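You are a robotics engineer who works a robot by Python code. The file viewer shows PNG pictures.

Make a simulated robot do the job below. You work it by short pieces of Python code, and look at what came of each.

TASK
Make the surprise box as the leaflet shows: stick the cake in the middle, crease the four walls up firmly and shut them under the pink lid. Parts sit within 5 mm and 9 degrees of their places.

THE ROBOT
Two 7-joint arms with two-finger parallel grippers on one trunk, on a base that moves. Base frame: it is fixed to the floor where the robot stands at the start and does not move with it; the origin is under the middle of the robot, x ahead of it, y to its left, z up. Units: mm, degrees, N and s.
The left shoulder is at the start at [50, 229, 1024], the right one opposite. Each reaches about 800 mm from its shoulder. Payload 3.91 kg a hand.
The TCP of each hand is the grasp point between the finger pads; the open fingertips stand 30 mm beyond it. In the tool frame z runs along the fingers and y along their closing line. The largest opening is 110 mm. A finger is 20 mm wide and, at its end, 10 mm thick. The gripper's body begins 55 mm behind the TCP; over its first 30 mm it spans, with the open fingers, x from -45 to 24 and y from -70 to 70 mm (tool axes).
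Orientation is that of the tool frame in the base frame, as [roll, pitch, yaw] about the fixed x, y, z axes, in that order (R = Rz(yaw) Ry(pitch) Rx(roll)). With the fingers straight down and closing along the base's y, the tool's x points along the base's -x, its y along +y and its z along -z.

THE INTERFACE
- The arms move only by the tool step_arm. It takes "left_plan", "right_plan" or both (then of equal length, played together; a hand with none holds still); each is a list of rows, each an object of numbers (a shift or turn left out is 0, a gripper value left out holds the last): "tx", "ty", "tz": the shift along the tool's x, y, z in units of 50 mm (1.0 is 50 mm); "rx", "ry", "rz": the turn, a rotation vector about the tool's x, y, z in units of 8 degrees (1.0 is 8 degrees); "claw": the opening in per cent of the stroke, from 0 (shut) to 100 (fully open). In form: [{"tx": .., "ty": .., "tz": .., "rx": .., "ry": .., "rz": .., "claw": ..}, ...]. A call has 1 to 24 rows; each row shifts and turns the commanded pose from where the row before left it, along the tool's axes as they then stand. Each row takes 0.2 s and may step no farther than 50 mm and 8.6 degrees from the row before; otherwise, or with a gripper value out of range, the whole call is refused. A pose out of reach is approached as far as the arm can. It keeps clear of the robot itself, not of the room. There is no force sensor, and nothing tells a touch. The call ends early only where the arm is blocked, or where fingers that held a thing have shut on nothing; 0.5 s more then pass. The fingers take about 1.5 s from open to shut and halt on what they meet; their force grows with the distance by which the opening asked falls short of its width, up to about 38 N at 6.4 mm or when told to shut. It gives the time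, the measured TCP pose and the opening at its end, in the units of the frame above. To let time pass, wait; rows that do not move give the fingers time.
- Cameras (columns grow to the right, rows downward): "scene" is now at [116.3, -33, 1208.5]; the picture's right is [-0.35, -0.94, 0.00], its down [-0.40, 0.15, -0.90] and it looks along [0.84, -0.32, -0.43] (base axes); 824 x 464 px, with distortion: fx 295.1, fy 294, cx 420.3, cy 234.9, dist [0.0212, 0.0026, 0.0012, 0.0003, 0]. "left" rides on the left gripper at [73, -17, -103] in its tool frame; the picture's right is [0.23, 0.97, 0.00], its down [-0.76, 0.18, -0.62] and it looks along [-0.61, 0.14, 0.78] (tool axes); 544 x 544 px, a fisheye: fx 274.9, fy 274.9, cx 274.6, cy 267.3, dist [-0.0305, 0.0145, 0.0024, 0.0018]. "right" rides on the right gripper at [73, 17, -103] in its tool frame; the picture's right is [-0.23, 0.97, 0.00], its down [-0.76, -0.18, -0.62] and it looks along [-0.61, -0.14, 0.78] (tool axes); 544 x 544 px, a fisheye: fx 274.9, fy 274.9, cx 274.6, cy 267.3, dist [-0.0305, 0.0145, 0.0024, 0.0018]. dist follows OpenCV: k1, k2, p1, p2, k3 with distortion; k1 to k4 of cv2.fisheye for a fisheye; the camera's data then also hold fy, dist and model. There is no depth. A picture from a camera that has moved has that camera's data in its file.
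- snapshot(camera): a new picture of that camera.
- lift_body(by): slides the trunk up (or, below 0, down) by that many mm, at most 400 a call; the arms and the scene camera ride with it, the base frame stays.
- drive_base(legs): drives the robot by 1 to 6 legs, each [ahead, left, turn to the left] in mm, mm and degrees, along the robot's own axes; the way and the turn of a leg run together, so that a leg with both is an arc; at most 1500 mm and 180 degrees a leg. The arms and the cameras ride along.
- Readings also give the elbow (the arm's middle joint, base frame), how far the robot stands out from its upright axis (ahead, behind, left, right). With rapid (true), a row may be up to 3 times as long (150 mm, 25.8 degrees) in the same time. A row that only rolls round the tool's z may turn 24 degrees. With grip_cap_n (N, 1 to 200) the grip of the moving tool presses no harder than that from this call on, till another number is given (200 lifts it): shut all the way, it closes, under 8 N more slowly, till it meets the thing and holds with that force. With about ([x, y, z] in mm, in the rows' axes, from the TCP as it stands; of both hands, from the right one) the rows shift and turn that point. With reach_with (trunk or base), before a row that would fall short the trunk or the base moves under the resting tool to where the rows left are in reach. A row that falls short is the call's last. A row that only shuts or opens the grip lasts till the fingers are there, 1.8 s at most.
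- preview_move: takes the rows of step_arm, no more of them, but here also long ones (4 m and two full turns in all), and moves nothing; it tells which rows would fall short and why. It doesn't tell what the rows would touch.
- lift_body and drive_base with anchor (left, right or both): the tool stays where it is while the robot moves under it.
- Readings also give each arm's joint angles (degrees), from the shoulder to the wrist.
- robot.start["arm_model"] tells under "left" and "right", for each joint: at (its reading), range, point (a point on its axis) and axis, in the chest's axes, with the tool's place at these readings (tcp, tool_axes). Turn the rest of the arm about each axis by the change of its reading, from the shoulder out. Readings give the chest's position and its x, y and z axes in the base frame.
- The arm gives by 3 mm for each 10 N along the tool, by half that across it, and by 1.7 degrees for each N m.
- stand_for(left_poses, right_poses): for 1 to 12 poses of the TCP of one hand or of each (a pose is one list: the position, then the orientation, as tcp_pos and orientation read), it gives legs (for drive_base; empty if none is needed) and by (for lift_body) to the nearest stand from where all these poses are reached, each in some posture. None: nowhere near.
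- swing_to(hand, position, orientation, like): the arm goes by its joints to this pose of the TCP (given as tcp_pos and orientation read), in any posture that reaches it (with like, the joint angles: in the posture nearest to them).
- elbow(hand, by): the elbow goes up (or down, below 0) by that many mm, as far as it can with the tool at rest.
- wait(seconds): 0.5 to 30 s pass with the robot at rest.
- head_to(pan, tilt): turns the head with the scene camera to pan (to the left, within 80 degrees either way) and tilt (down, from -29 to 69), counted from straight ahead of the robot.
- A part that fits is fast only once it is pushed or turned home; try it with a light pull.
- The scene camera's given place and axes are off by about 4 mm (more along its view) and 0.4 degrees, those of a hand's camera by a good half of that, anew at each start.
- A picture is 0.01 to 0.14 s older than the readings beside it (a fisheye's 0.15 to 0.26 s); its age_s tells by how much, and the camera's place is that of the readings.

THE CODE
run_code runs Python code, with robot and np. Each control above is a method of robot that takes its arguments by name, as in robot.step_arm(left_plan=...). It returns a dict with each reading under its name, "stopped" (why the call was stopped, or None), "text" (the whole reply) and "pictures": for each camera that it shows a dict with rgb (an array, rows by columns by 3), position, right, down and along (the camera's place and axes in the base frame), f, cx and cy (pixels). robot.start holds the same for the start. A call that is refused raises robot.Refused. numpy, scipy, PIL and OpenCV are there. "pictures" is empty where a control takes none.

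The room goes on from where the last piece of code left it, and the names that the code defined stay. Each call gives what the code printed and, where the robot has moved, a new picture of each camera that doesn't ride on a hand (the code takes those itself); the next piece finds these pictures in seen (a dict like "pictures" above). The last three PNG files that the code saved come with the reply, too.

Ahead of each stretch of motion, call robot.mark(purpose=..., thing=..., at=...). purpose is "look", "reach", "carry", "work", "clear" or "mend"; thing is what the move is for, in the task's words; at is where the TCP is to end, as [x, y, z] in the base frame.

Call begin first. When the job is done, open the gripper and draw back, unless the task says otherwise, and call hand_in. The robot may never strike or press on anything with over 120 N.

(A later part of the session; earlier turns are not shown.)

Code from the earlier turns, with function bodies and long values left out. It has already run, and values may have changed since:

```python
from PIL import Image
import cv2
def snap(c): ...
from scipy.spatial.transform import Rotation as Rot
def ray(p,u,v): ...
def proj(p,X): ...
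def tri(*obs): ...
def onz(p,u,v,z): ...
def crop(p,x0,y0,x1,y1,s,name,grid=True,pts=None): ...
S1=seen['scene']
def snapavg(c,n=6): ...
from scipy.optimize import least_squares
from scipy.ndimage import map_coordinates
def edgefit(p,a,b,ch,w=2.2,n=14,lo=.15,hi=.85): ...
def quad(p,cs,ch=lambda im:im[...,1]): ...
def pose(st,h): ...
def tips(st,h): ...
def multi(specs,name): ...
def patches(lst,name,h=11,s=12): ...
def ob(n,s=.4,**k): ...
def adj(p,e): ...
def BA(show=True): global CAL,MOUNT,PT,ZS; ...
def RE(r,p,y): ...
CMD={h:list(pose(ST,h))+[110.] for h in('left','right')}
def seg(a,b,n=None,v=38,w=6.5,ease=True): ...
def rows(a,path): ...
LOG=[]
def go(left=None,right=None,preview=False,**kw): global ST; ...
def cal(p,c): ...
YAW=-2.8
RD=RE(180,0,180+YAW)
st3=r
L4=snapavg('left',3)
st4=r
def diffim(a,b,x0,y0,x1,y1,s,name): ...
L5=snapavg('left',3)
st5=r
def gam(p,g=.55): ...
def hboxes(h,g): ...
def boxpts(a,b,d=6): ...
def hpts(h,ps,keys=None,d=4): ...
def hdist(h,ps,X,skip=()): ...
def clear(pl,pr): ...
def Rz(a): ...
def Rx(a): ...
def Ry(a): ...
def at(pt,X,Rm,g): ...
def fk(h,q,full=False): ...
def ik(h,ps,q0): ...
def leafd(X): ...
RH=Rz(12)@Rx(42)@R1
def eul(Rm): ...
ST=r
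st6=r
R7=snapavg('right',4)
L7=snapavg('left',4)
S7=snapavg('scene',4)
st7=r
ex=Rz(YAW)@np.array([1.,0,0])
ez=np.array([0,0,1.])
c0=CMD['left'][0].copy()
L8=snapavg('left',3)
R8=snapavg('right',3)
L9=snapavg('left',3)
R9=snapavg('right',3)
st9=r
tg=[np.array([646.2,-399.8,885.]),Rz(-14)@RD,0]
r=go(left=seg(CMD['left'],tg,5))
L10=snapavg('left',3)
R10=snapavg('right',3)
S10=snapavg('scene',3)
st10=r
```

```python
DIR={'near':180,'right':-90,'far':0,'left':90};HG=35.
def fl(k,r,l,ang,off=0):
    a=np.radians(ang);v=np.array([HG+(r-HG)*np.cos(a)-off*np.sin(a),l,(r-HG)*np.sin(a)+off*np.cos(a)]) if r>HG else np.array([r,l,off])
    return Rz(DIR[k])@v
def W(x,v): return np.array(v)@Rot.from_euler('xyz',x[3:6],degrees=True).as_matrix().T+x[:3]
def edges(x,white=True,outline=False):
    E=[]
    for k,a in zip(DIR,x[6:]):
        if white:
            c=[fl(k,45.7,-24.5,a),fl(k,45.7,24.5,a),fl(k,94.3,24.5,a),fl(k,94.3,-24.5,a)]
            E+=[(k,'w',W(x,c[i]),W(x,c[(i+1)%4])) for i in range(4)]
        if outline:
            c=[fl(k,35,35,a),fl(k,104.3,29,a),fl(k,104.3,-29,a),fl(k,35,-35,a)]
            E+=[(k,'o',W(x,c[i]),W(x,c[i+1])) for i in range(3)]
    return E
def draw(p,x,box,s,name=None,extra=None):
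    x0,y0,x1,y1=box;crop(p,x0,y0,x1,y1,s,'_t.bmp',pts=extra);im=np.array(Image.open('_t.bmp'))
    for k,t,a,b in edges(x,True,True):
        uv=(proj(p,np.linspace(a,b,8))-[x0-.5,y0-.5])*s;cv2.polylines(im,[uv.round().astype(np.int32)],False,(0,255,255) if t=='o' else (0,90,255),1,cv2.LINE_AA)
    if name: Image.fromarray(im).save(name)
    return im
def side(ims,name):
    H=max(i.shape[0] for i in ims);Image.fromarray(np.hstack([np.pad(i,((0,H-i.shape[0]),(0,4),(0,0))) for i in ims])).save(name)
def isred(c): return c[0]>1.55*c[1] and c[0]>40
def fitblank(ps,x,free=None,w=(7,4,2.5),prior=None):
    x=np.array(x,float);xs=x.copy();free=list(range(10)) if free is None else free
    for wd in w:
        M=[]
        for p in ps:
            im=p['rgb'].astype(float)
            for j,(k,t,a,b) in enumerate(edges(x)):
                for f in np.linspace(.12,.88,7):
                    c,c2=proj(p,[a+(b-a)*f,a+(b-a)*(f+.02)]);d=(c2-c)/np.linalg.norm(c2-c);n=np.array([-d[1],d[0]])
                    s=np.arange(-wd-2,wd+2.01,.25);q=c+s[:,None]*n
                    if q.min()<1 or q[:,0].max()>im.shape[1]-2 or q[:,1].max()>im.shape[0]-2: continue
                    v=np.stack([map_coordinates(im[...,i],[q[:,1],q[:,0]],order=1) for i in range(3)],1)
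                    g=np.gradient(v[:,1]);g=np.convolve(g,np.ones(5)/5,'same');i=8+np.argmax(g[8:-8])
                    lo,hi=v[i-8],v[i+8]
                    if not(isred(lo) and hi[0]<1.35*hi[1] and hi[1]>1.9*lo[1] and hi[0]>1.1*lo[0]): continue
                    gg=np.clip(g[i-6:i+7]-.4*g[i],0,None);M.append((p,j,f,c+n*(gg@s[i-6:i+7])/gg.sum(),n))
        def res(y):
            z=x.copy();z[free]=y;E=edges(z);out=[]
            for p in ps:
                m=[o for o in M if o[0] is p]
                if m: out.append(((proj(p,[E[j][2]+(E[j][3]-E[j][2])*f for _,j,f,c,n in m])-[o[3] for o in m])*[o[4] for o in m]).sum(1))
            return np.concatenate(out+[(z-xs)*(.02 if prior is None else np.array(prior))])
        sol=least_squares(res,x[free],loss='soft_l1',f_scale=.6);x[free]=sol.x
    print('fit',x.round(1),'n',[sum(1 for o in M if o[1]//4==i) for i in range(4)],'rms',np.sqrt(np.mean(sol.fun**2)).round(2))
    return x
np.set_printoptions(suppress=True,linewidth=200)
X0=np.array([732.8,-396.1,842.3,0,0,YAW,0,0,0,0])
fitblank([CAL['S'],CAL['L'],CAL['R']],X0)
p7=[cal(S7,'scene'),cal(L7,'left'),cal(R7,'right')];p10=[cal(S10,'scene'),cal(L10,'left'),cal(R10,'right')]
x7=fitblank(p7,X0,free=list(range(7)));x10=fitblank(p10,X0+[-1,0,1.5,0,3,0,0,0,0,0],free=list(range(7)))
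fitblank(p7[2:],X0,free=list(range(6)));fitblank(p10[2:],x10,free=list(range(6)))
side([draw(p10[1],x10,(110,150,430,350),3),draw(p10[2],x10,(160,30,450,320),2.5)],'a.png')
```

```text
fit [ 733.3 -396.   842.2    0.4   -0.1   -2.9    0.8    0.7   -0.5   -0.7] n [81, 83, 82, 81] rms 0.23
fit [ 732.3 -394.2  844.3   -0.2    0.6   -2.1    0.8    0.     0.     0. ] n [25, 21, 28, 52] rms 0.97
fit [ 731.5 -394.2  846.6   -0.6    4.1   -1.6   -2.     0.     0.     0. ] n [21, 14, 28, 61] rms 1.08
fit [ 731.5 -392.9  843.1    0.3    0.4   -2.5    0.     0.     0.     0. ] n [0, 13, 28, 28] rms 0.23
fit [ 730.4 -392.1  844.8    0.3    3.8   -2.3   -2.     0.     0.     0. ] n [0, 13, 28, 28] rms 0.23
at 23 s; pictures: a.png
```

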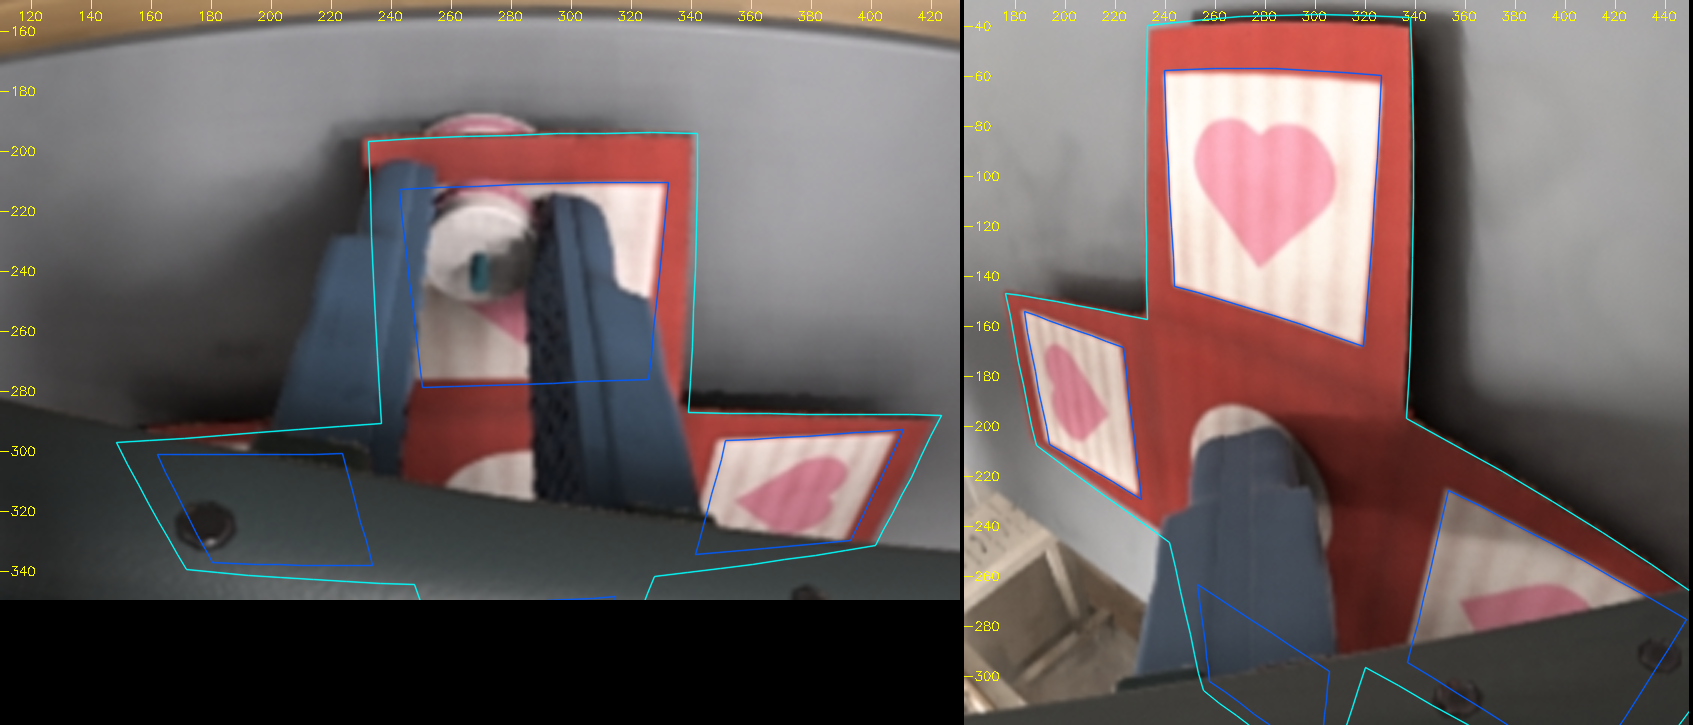

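```python
for n,s_ in (('3',st3),('4',st4),('5',st5),('6',st6),('7',st7),('9',st9),('10',st10)):
    ST=s_
    print(n,'L',fk('left',s_['left_joint angles'])[0].round(1),s_['left_tcp_pos'],s_['left_orientation'],'R',fk('right',s_['right_joint angles'])[0].round(1),s_['right_tcp_pos'],s_['right_orientation'],s_['chest axes'][2],s_['robot x, y, heading'])
for l in LOG: print(l[0],l[1][0].round(1),(l[2]-l[1][0]).round(1))
multi([(gam(L10,.8),235,178,305,258,11),(gam(S10,.8),422,272,462,314,21)],'a.png')
```

```text
3 L [ 650.1 -400.4  909.2] [650.8, -399.7, 909.9] [179.9, 0.1, 177.2] R [ 632.2 -698.6 1139.3] [631.4, -698.9, 1139.2] [-179.9, 0.0, 179.8] [0.0, 0.0, 1.0] [284.7, -364.7, -0.4]
4 L [ 649.2 -401.   875.2] [649.5, -401.7, 876.3] [180.0, 0.1, 177.2] R [ 632.2 -698.7 1139.3] [631.4, -699.0, 1139.1] [-179.9, 0.0, 179.8] [0.0, 0.0, 1.0] [284.7, -364.8, -0.4]
5 L [ 648.6 -401.3  879.1] [648.5, -400.9, 879.4] [180.0, 0.1, 177.2] R [ 632.2 -698.7 1139.3] [631.4, -699.0, 1139.1] [-179.9, 0.0, 179.8] [0.0, 0.0, 1.0] [284.7, -364.7, -0.4]
6 L [ 649.  -400.6  878.9] [648.5, -400.9, 879.3] [179.9, 0.1, 177.2] R [ 762.2 -542.2  964.6] [763.0, -542.7, 964.6] [-138.2, 0.3, 11.9] [-0.0001, 0.0, 1.0] [284.7, -364.7, -0.4]
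7 L [ 647.4 -400.1  876.5] [648.7, -400.4, 875.6] [179.9, 0.2, 177.2] R [ 744.  -417.   872.3] [745.8, -417.8, 872.5] [-137.5, 0.1, 12.2] [-0.0012, -0.0001, 1.0] [284.7, -364.8, -0.4]
9 L [ 642.6 -399.9  875.7] [644.3, -399.3, 877.5] [179.6, 0.6, 163.9] R [ 743.2 -417.3  872.3] [743.2, -416.3, 872.3] [-137.5, 0.2, 12.4] [-0.0009, 0.0004, 1.0] [284.7, -364.7, -0.4]
10 L [ 643.5 -399.9  883.4] [645.2, -399.6, 884.4] [-180.0, 0.0, 163.3] R [ 743.7 -417.   873.9] [743.2, -415.6, 873.1] [-137.4, 0.2, 12.4] [-0.0009, 0.0, 1.0] [284.7, -364.7, -0.4]
left [ 649.6 -400.   910. ] [ 1.2  0.3 -0.1]
left [ 648.3 -400.5  874.3] [ 1.4 -1.5  2. ]
left [ 648.3 -400.5  874.3] [ 1.2 -1.2  2. ]
left [ 648.3 -400.5  879.3] [ 0.2 -0.4  0.1]
left [ 648.3 -400.5  874.3] [0.4 0.1 1.3]
right [ 747.8 -417.1  866.3] [-2.  -0.7  6.2]
left [ 641.3 -400.2  875.3] [ 5.9 -0.   1.6]
left [ 641.3 -400.2  875.3] [3.  0.9 2.2]
left [ 646.2 -399.8  885. ] [-1.   0.2 -0.6]
at 23 s; pictures: a.png
```

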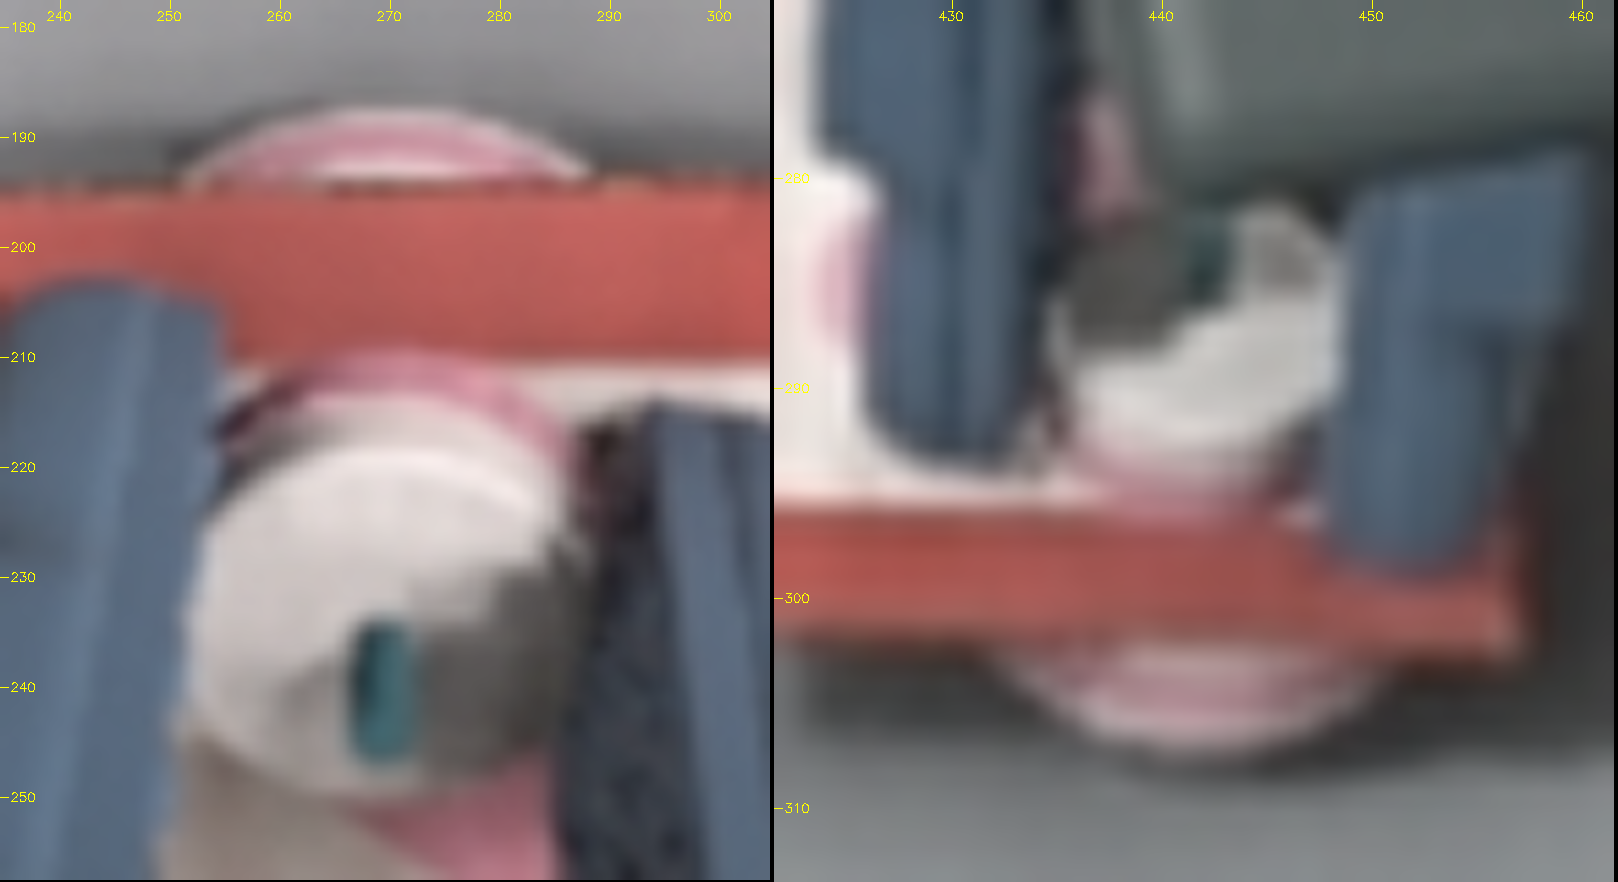

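```python
RL=Rz(-14)@RD
a=[np.array([644.5,-399.8,877.5]),RL,0];b=[a[0]-ex*10,RL,0]
ra=[CMD['right'][0]+[0,0,-6],RH,0];rb=[ra[0]+ex*3,RH,0]
robot.mark(purpose='mend',thing='cake, caught in the near wall',at=b[0].tolist())
r=go(left=seg(CMD['left'],a,3)+seg(a,b,6),right=seg(CMD['right'],ra,3)+seg(ra,rb,6))
L11=snapavg('left',3);R11=snapavg('right',3);S11=snapavg('scene',3);st11=r
multi([(L9,200,150,370,320,5),(L11,200,150,370,320,5)],'a.png')
multi([(S7,360,220,520,330,5),(S11,360,220,520,330,5)],'c.png')
```

```text
left at [ 640.  -398.4  878.1] err [5.5 0.9 0.6] [-0.2 -1.6  0.2] gap 19.1 q [106.6, 10.8, -98.2, 106.1, -77.0, 80.8, -103.2]
right at [ 744.9 -417.4  871.2] err [-5.9 -0.2 10.9] [1.1 0.9 0.7] gap 0.1 q [81.1, 38.6, -80.3, 94.0, -62.5, 67.0, 36.1]
t 25.0 chest [282.8, -367.6, 1024.7] []
at 25 s; pictures: scene, a.png, c.png
```

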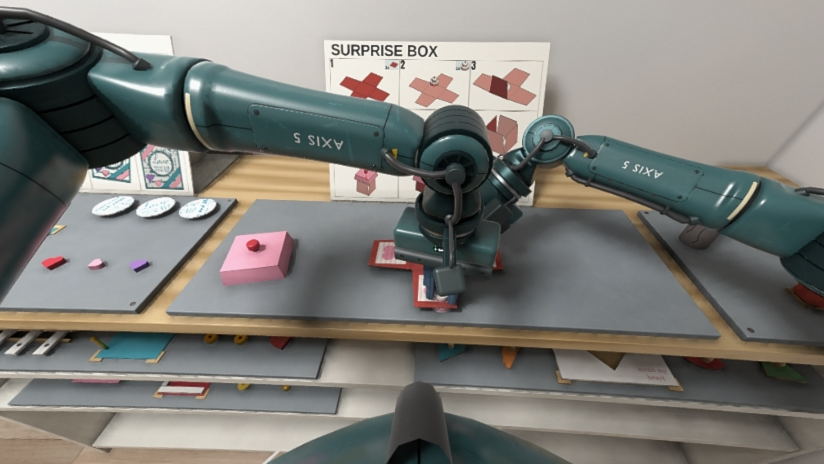

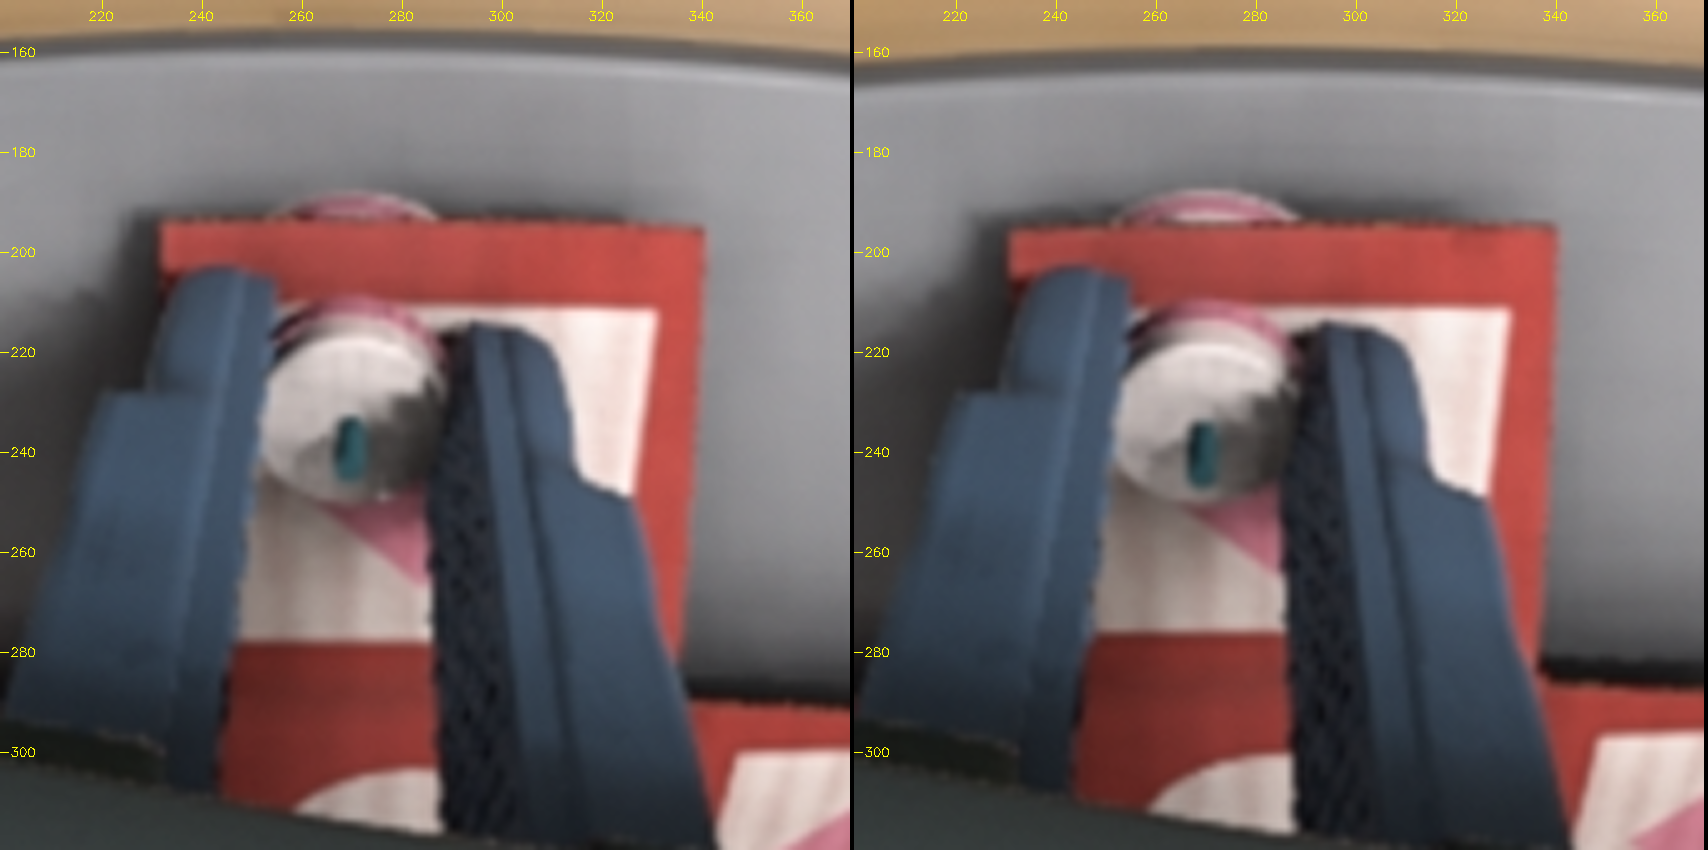

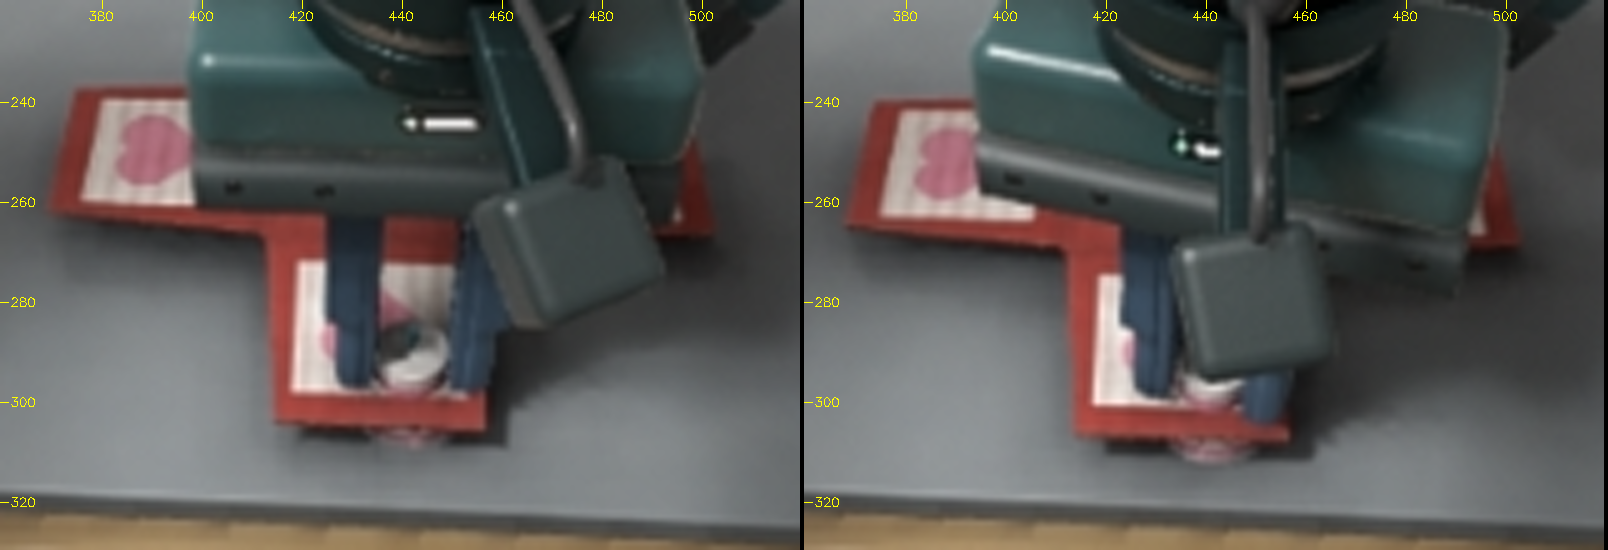

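```python
L11=snapavg('left',8)
def dd(a,b,k=4): return {'rgb':np.clip(128+k*(b['rgb'].astype(float)-a['rgb']),0,255).astype(np.uint8)}
multi([(dd(L7,L8),200,160,370,330,5),(dd(L10,L11),200,160,370,330,5)],'a.png')
multi([(dd(L4,L5),200,160,370,330,5),(dd(L5,L7),200,160,370,330,5)],'b.png')
x11=fitblank([cal(R11,'right')],[726,-392,843,0,1,-2.3,0,0,0,0],free=list(range(6)))
draw(cal(R11,'right'),x11,(130,20,460,320),4,'c.png')
```

```text
fit [ 725.4 -391.4  841.7    0.3    0.3   -2.3    0.     0.     0.     0. ] n [0, 12, 28, 28] rms 0.23
at 25 s; pictures: a.png, b.png, c.png
```

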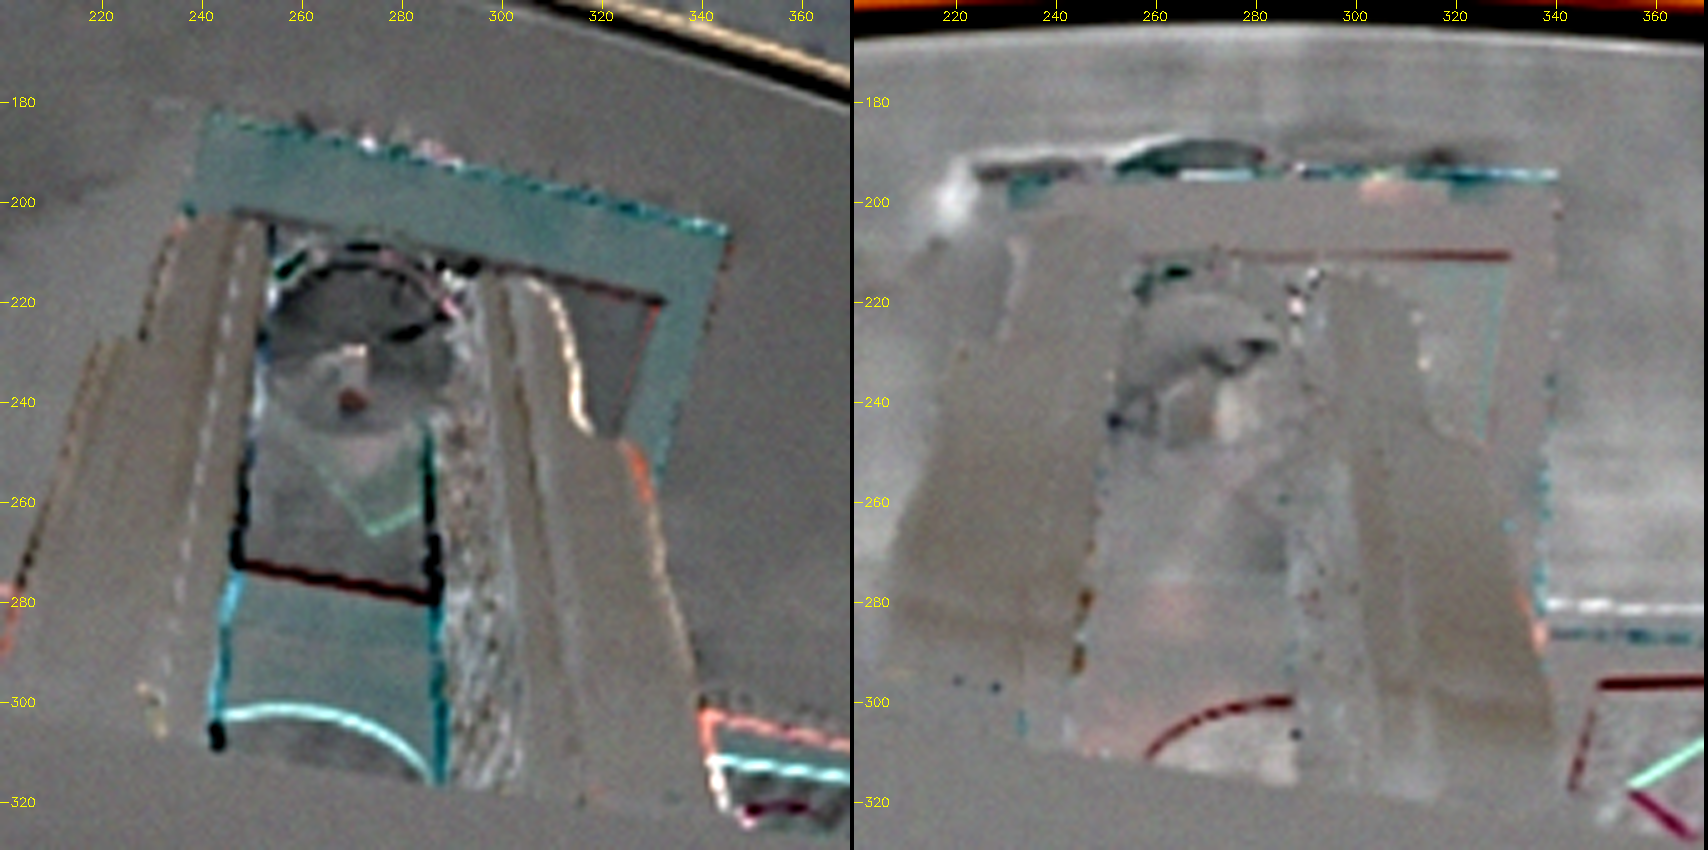

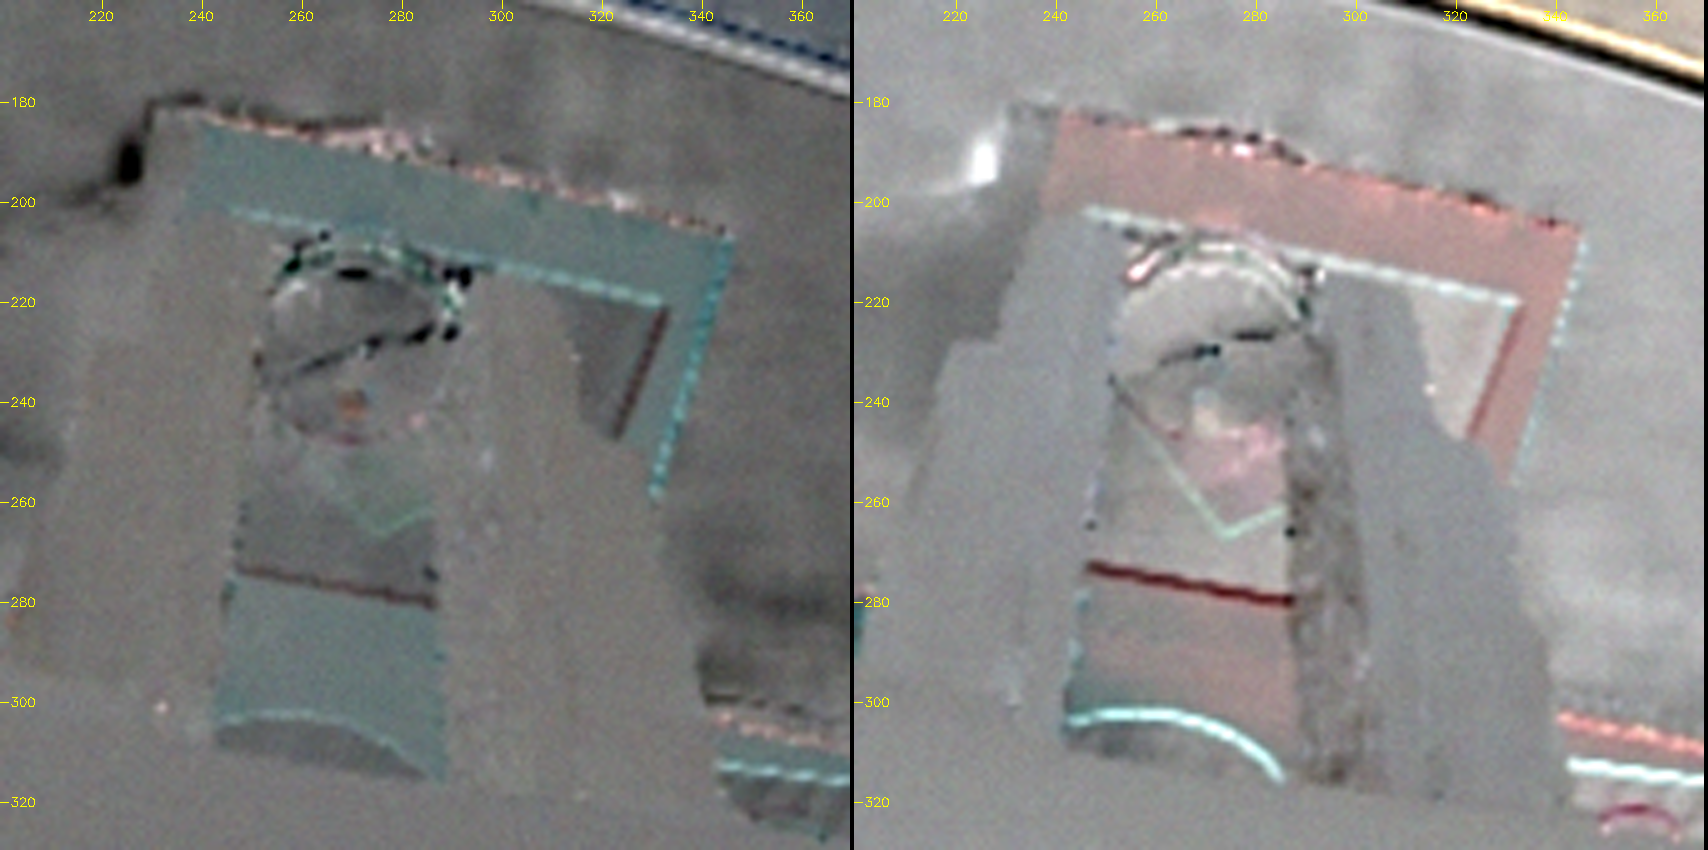

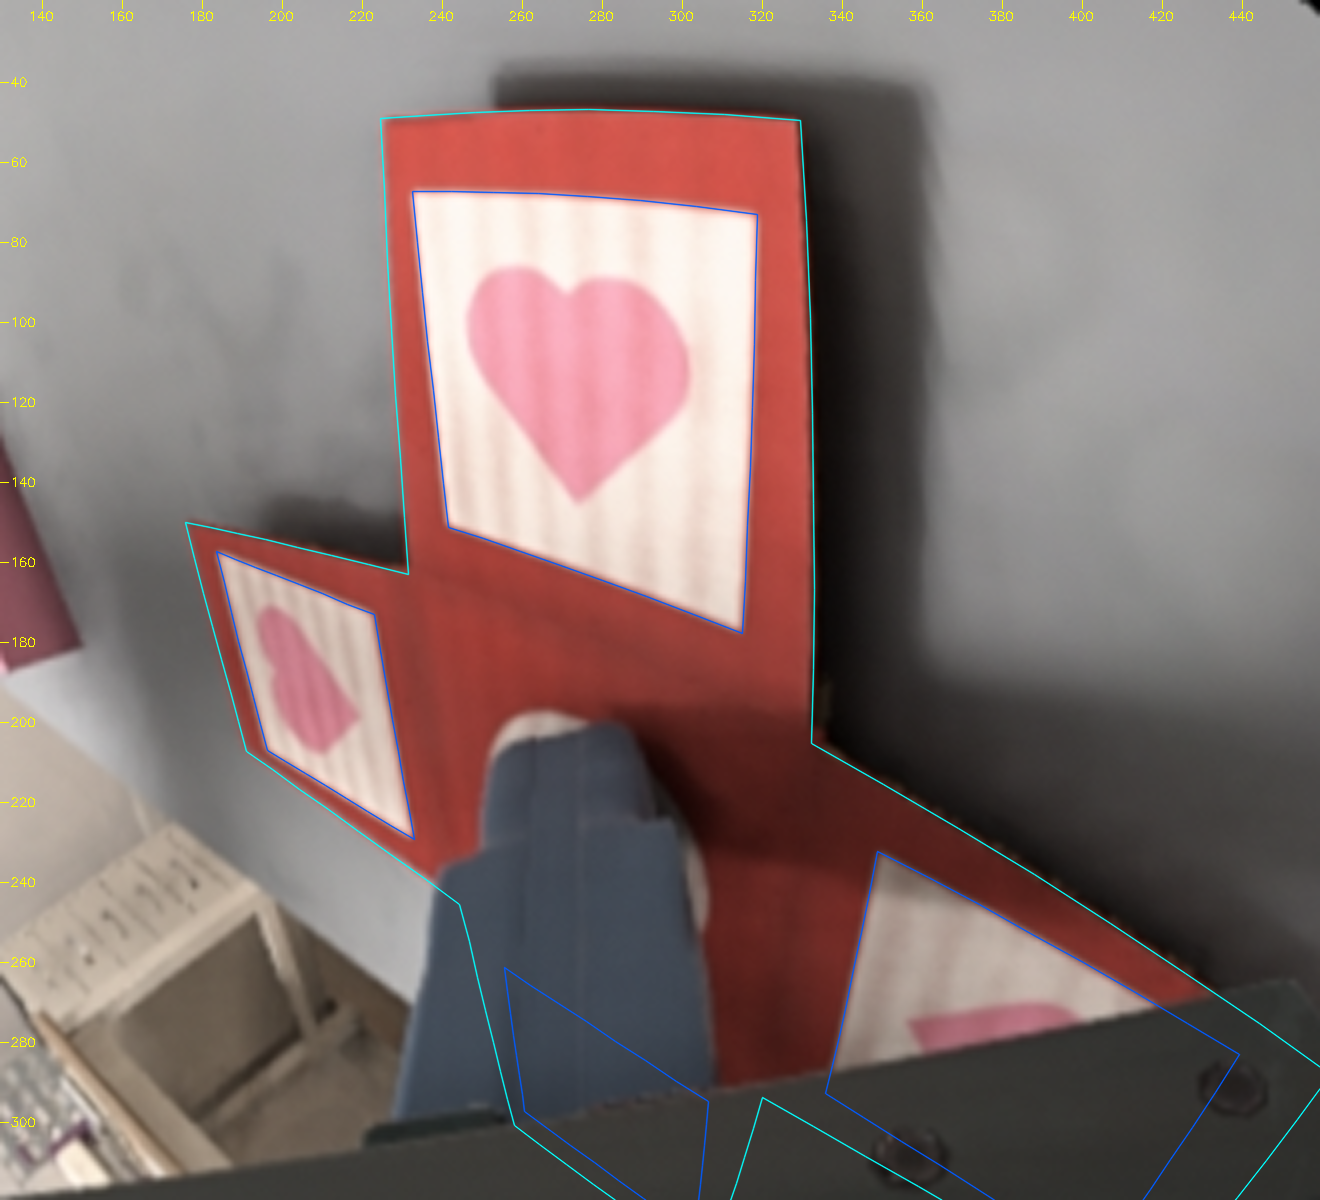

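```python
def campose(h,t,Rm,p):
    s=1 if h=='right' else -1;q=dict(p)
    al=np.array([-.6068,-s*.141,.7823]);al/=np.linalg.norm(al);ri=np.array([-s*.2265,.974,0]);ri-=al*(ri@al);ri/=np.linalg.norm(ri)
    q['position']=t+Rm@np.array([72.7,s*17,-103.2]);q['along']=Rm@al;q['right']=Rm@ri;q['down']=Rm@np.cross(al,ri);return q
for n,s_,p,x in (('7',st7,R7,x7),('9',st9,R9,x7),('10',st10,R10,x10),('11',st11,R11,x11)):
    ST=s_;t,Rm=fk('right',s_['right_joint angles'])
    xx=fitblank([cal(campose('right',t,Rm,p),'right')],np.r_[x[:6],0,0,0,0],free=list(range(6)))
    Rb=Rot.from_euler('xyz',xx[3:6],degrees=True).as_matrix()
    print(n,t.round(1),[(Rb.T@(t+Rm@np.array([a,10,30])-xx[:3])).round(2) for a in(-10,10)])
print(fk('left',st11['left_joint angles'])[0])
for n,s_,p in (('4',st4,L4),('5',st5,L5),('7',st7,L7),('9',st9,L9),('10',st10,L10),('11',st11,L11)):
    ST=s_;t,Rm=fk('left',s_['left_joint angles']);q=cal(campose('left',t,Rm,p),'left')
    x=X0.copy();x[:3]=t+[84,3,-33];x[4]=3 if n=='10' else 0
    if n in('9','10','11'): x[0]+=3
    if n=='10': x[2]-=5
    print(n,end=' ');fitblank([q],x,free=list(range(7)))
ST=st11
```

```text
fit [ 730.  -393.2  842.3    0.3    0.3   -2.5    0.     0.     0.     0. ] n [0, 13, 28, 28] rms 0.23
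7 [ 744.  -417.   872.3] [array([  2.15, -13.19,   1.2 ]), array([21.5 , -8.11,  1.27])]
fit [ 728.6 -393.6  842.7    0.1   -0.    -2.7    0.     0.     0.     0. ] n [0, 13, 28, 28] rms 0.22
9 [ 743.2 -417.3  872.3] [array([  2.49, -13.23,   0.83]), array([21.79, -7.99,  0.7 ])]
fit [ 729.1 -393.3  845.4    0.4    3.7   -2.3    0.     0.     0.     0. ] n [0, 13, 28, 28] rms 0.23
10 [ 743.7 -417.   873.9] [array([  2.49, -13.1 ,  -0.07]), array([21.79, -8.01,  1.09])]
fit [ 725.1 -393.2  843.3    0.2    0.3   -2.3    0.     0.     0.     0. ] n [0, 12, 28, 28] rms 0.23
11 [ 744.1 -417.5  872.4] [array([  6.59, -13.37,   0.57]), array([25.91, -8.22,  0.47])]
[ 637.80346799 -399.38313127  877.98449194]
4 fit [ 732.8 -396.9  843.3   -0.1   -1.3   -2.7    1.9    0.     0.     0. ] n [11, 8, 0, 6] rms 0.05
5 fit [ 732.1 -397.4  847.    -0.2   -1.5   -2.8    2.     0.     0.     0. ] n [11, 8, 0, 6] rms 0.04
7 fit [ 731.1 -395.9  844.    -0.2   -1.2   -2.7    1.6    0.     0.     0. ] n [11, 8, 0, 7] rms 0.04
9 fit [ 729.6 -396.4  841.2    0.4    0.4   -3.2   -0.3    0.     0.     0. ] n [12, 0, 0, 15] rms 0.03
10 fit [ 730.1 -395.1  843.1    0.6    4.1   -2.3   -0.6    0.     0.     0. ] n [11, 1, 0, 17] rms 0.05
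11 fit [ 725.4 -394.7  841.2    0.4    0.7   -2.3    1.5    0.     0.     0. ] n [11, 0, 0, 17] rms 0.06
at 25 s; pictures: none, as the robot has not moved
```

```python
a=list(CMD['left']);b=[a[0]-ex*5,RL,0]
ra=[CMD['right'][0]+[0,0,-7],RH,0];rb=[ra[0]+ex*2,RH,0]
robot.mark(purpose='mend',thing='cake, caught in the near wall',at=b[0].tolist())
r=go(left=[a,a]+seg(a,b,5),right=seg(CMD['right'],ra,3)+seg(ra,rb,4),grip_cap_n=200)
L12=snapavg('left',6);R12=snapavg('right',3);S12=snapavg('scene',3);st12=r
multi([(dd(L11,L12),200,160,370,330,5),(L12,200,160,370,330,5)],'a.png')
for h in('left','right'): print(h,(fk(h,r[h+'_joint angles'])[0]-CMD[h][0]).round(1))
def fkcam(h,p,s_=None):
    t,Rm=fk(h,(s_ or ST)[h+'_joint angles']);return cal(campose(h,t,Rm,p),h)
x12=fitblank([fkcam('right',R12)],x11,free=list(range(6)))
```

```text
left at [ 635.5 -398.1  878.9] err [6.  1.  1.4] [-0.2 -1.8  0.4] gap 19.1 q [106.7, 10.9, -98.1, 106.8, -77.2, 80.6, -102.3]
right at [ 745.1 -417.6  870.9] err [-7.7 -0.3 17.6] [1.7 1.1 0.9] gap 0.1 q [80.6, 38.5, -80.0, 93.3, -61.9, 67.2, 35.2]
t 26.5 chest [283.5, -367.4, 1025.2] []
left [ 6.6 -0.1  1.8]
right [-6.4 -0.4 19.1]
fit [ 723.  -392.6  843.5    0.4   -0.5   -2.1    0.     0.     0.     0. ] n [0, 11, 28, 28] rms 0.52
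at 27 s; pictures: scene, a.png
```

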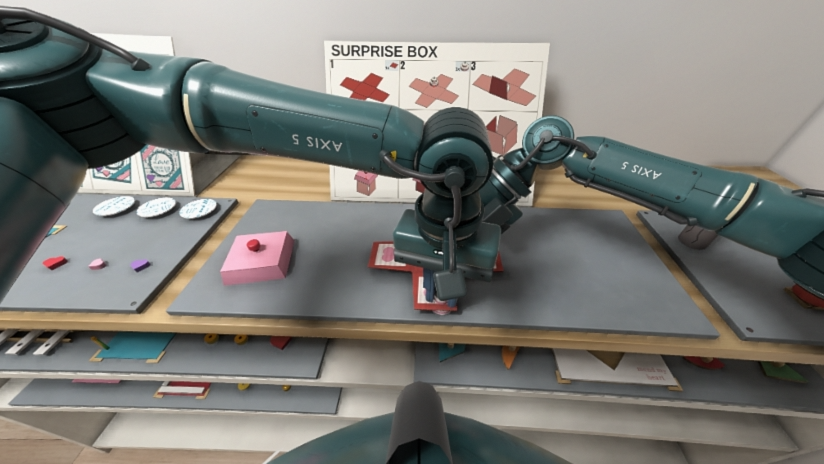

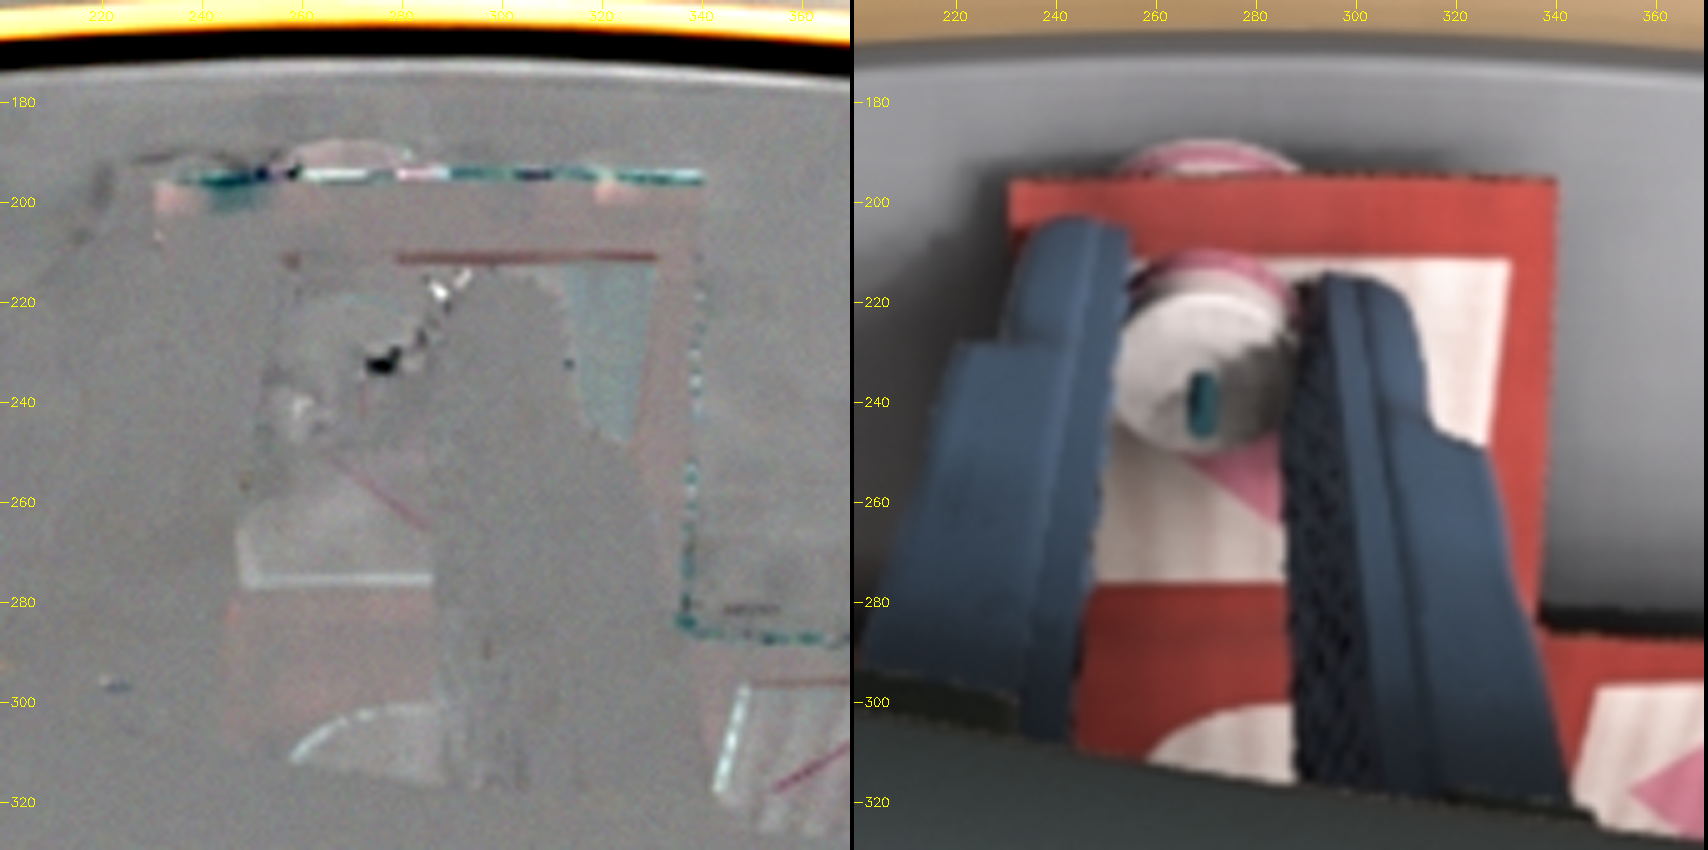

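```python
R12=snapavg('right',8)
multi([(dd(R11,R12,3),90,30,400,300,2.6),(gam(R12,.5),290,150,390,250,7)],'a.png')
multi([(gam(R7,.45),310,170,370,230,8),(gam(R11,.45),310,170,370,230,8),(gam(R12,.45),310,170,370,230,8)],'b.png')
x12=fitblank([fkcam('right',R12)],x12,free=list(range(6)))
t,Rm=fk('right',ST['right_joint angles']);Rb=Rot.from_euler('xyz',x12[3:6],degrees=True).as_matrix()
print([(Rb.T@(t+Rm@np.array([a,10,30])-x12[:3])).round(2) for a in(-10,10)])
print(onz(cal(S1,'scene'),296.3,149.5,829),onz(cal(S1,'scene'),295.3,145,842.3))
```

```text
fit [ 723.  -392.6  843.5    0.4   -0.5   -2.1    0.     0.     0.     0. ] n [0, 11, 28, 28] rms 0.52
[array([ 10.86, -13.81,   0.48]), array([30.18, -8.64,  0.06])]
[ 703.4 -358.2  829. ] [ 699.1 -357.2  842.3]
at 27 s; pictures: a.png, b.png
```

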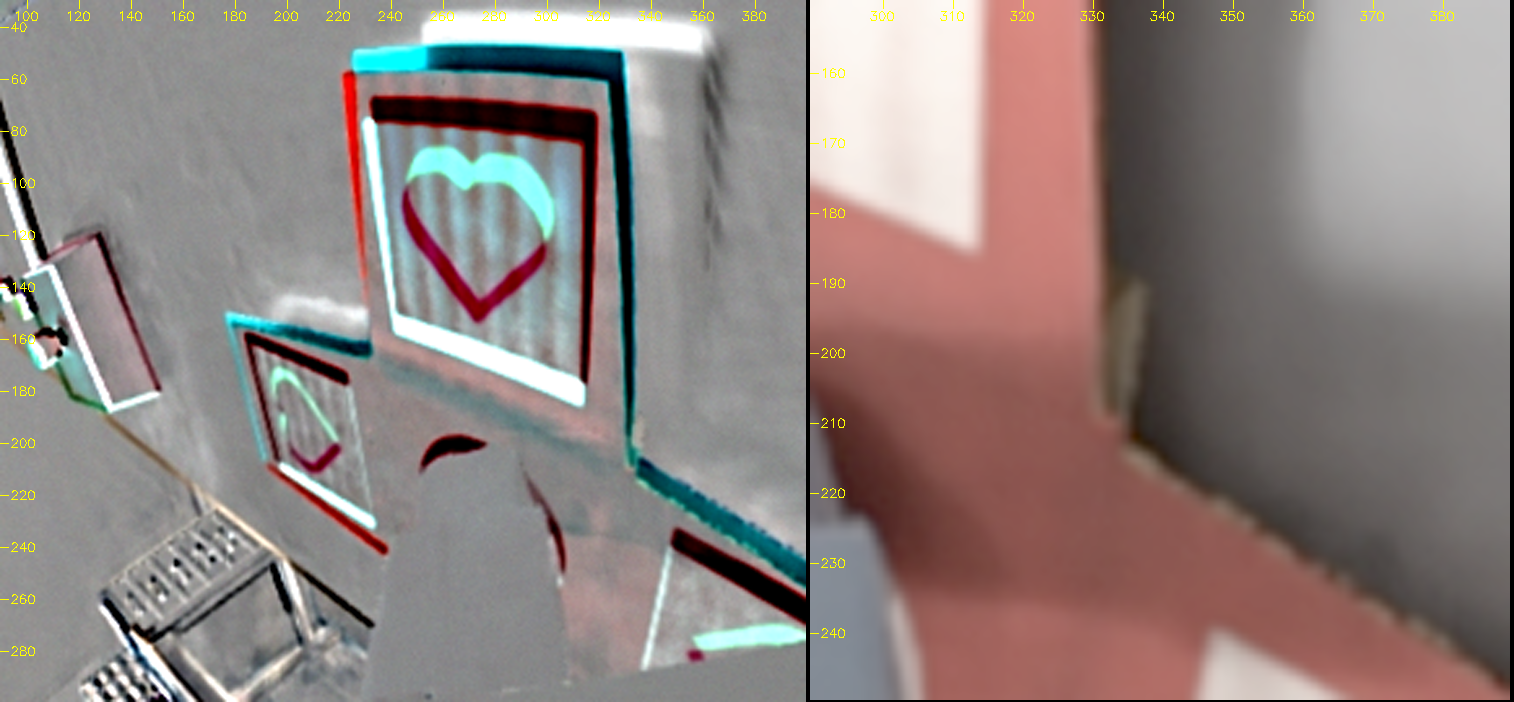

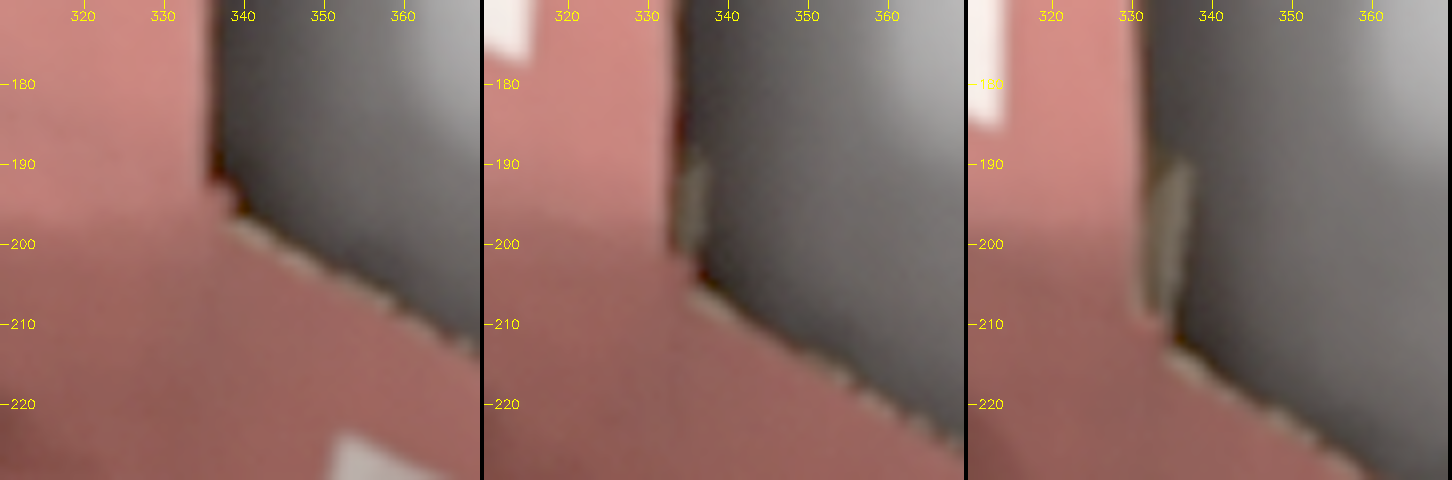

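```python
r=robot.wait(seconds=5);ST=r;st13=r
L13=snapavg('left',6);R13=snapavg('right',4)
multi([(dd(L12,L13),200,160,370,330,5),(dd(R12,R13),150,40,400,290,3)],'a.png')
for h in('left','right'):
    t,Rm=pose(r,h);print(h,(fk(h,r[h+'_joint angles'])[0]-CMD[h][0]).round(1),(t-CMD[h][0]).round(1),np.degrees(Rot.from_matrix(Rm@CMD[h][1].T).as_rotvec()).round(1))
```

```text
left [-2.2 -0.3  1.7] [-2.5  0.3  2. ] [ 0.1 -0.2  0.2]
right [-6.8  0.8 18.6] [-7.4 -0.2 17.6] [1.6 0.8 1.2]
at 32 s; pictures: scene, a.png
```

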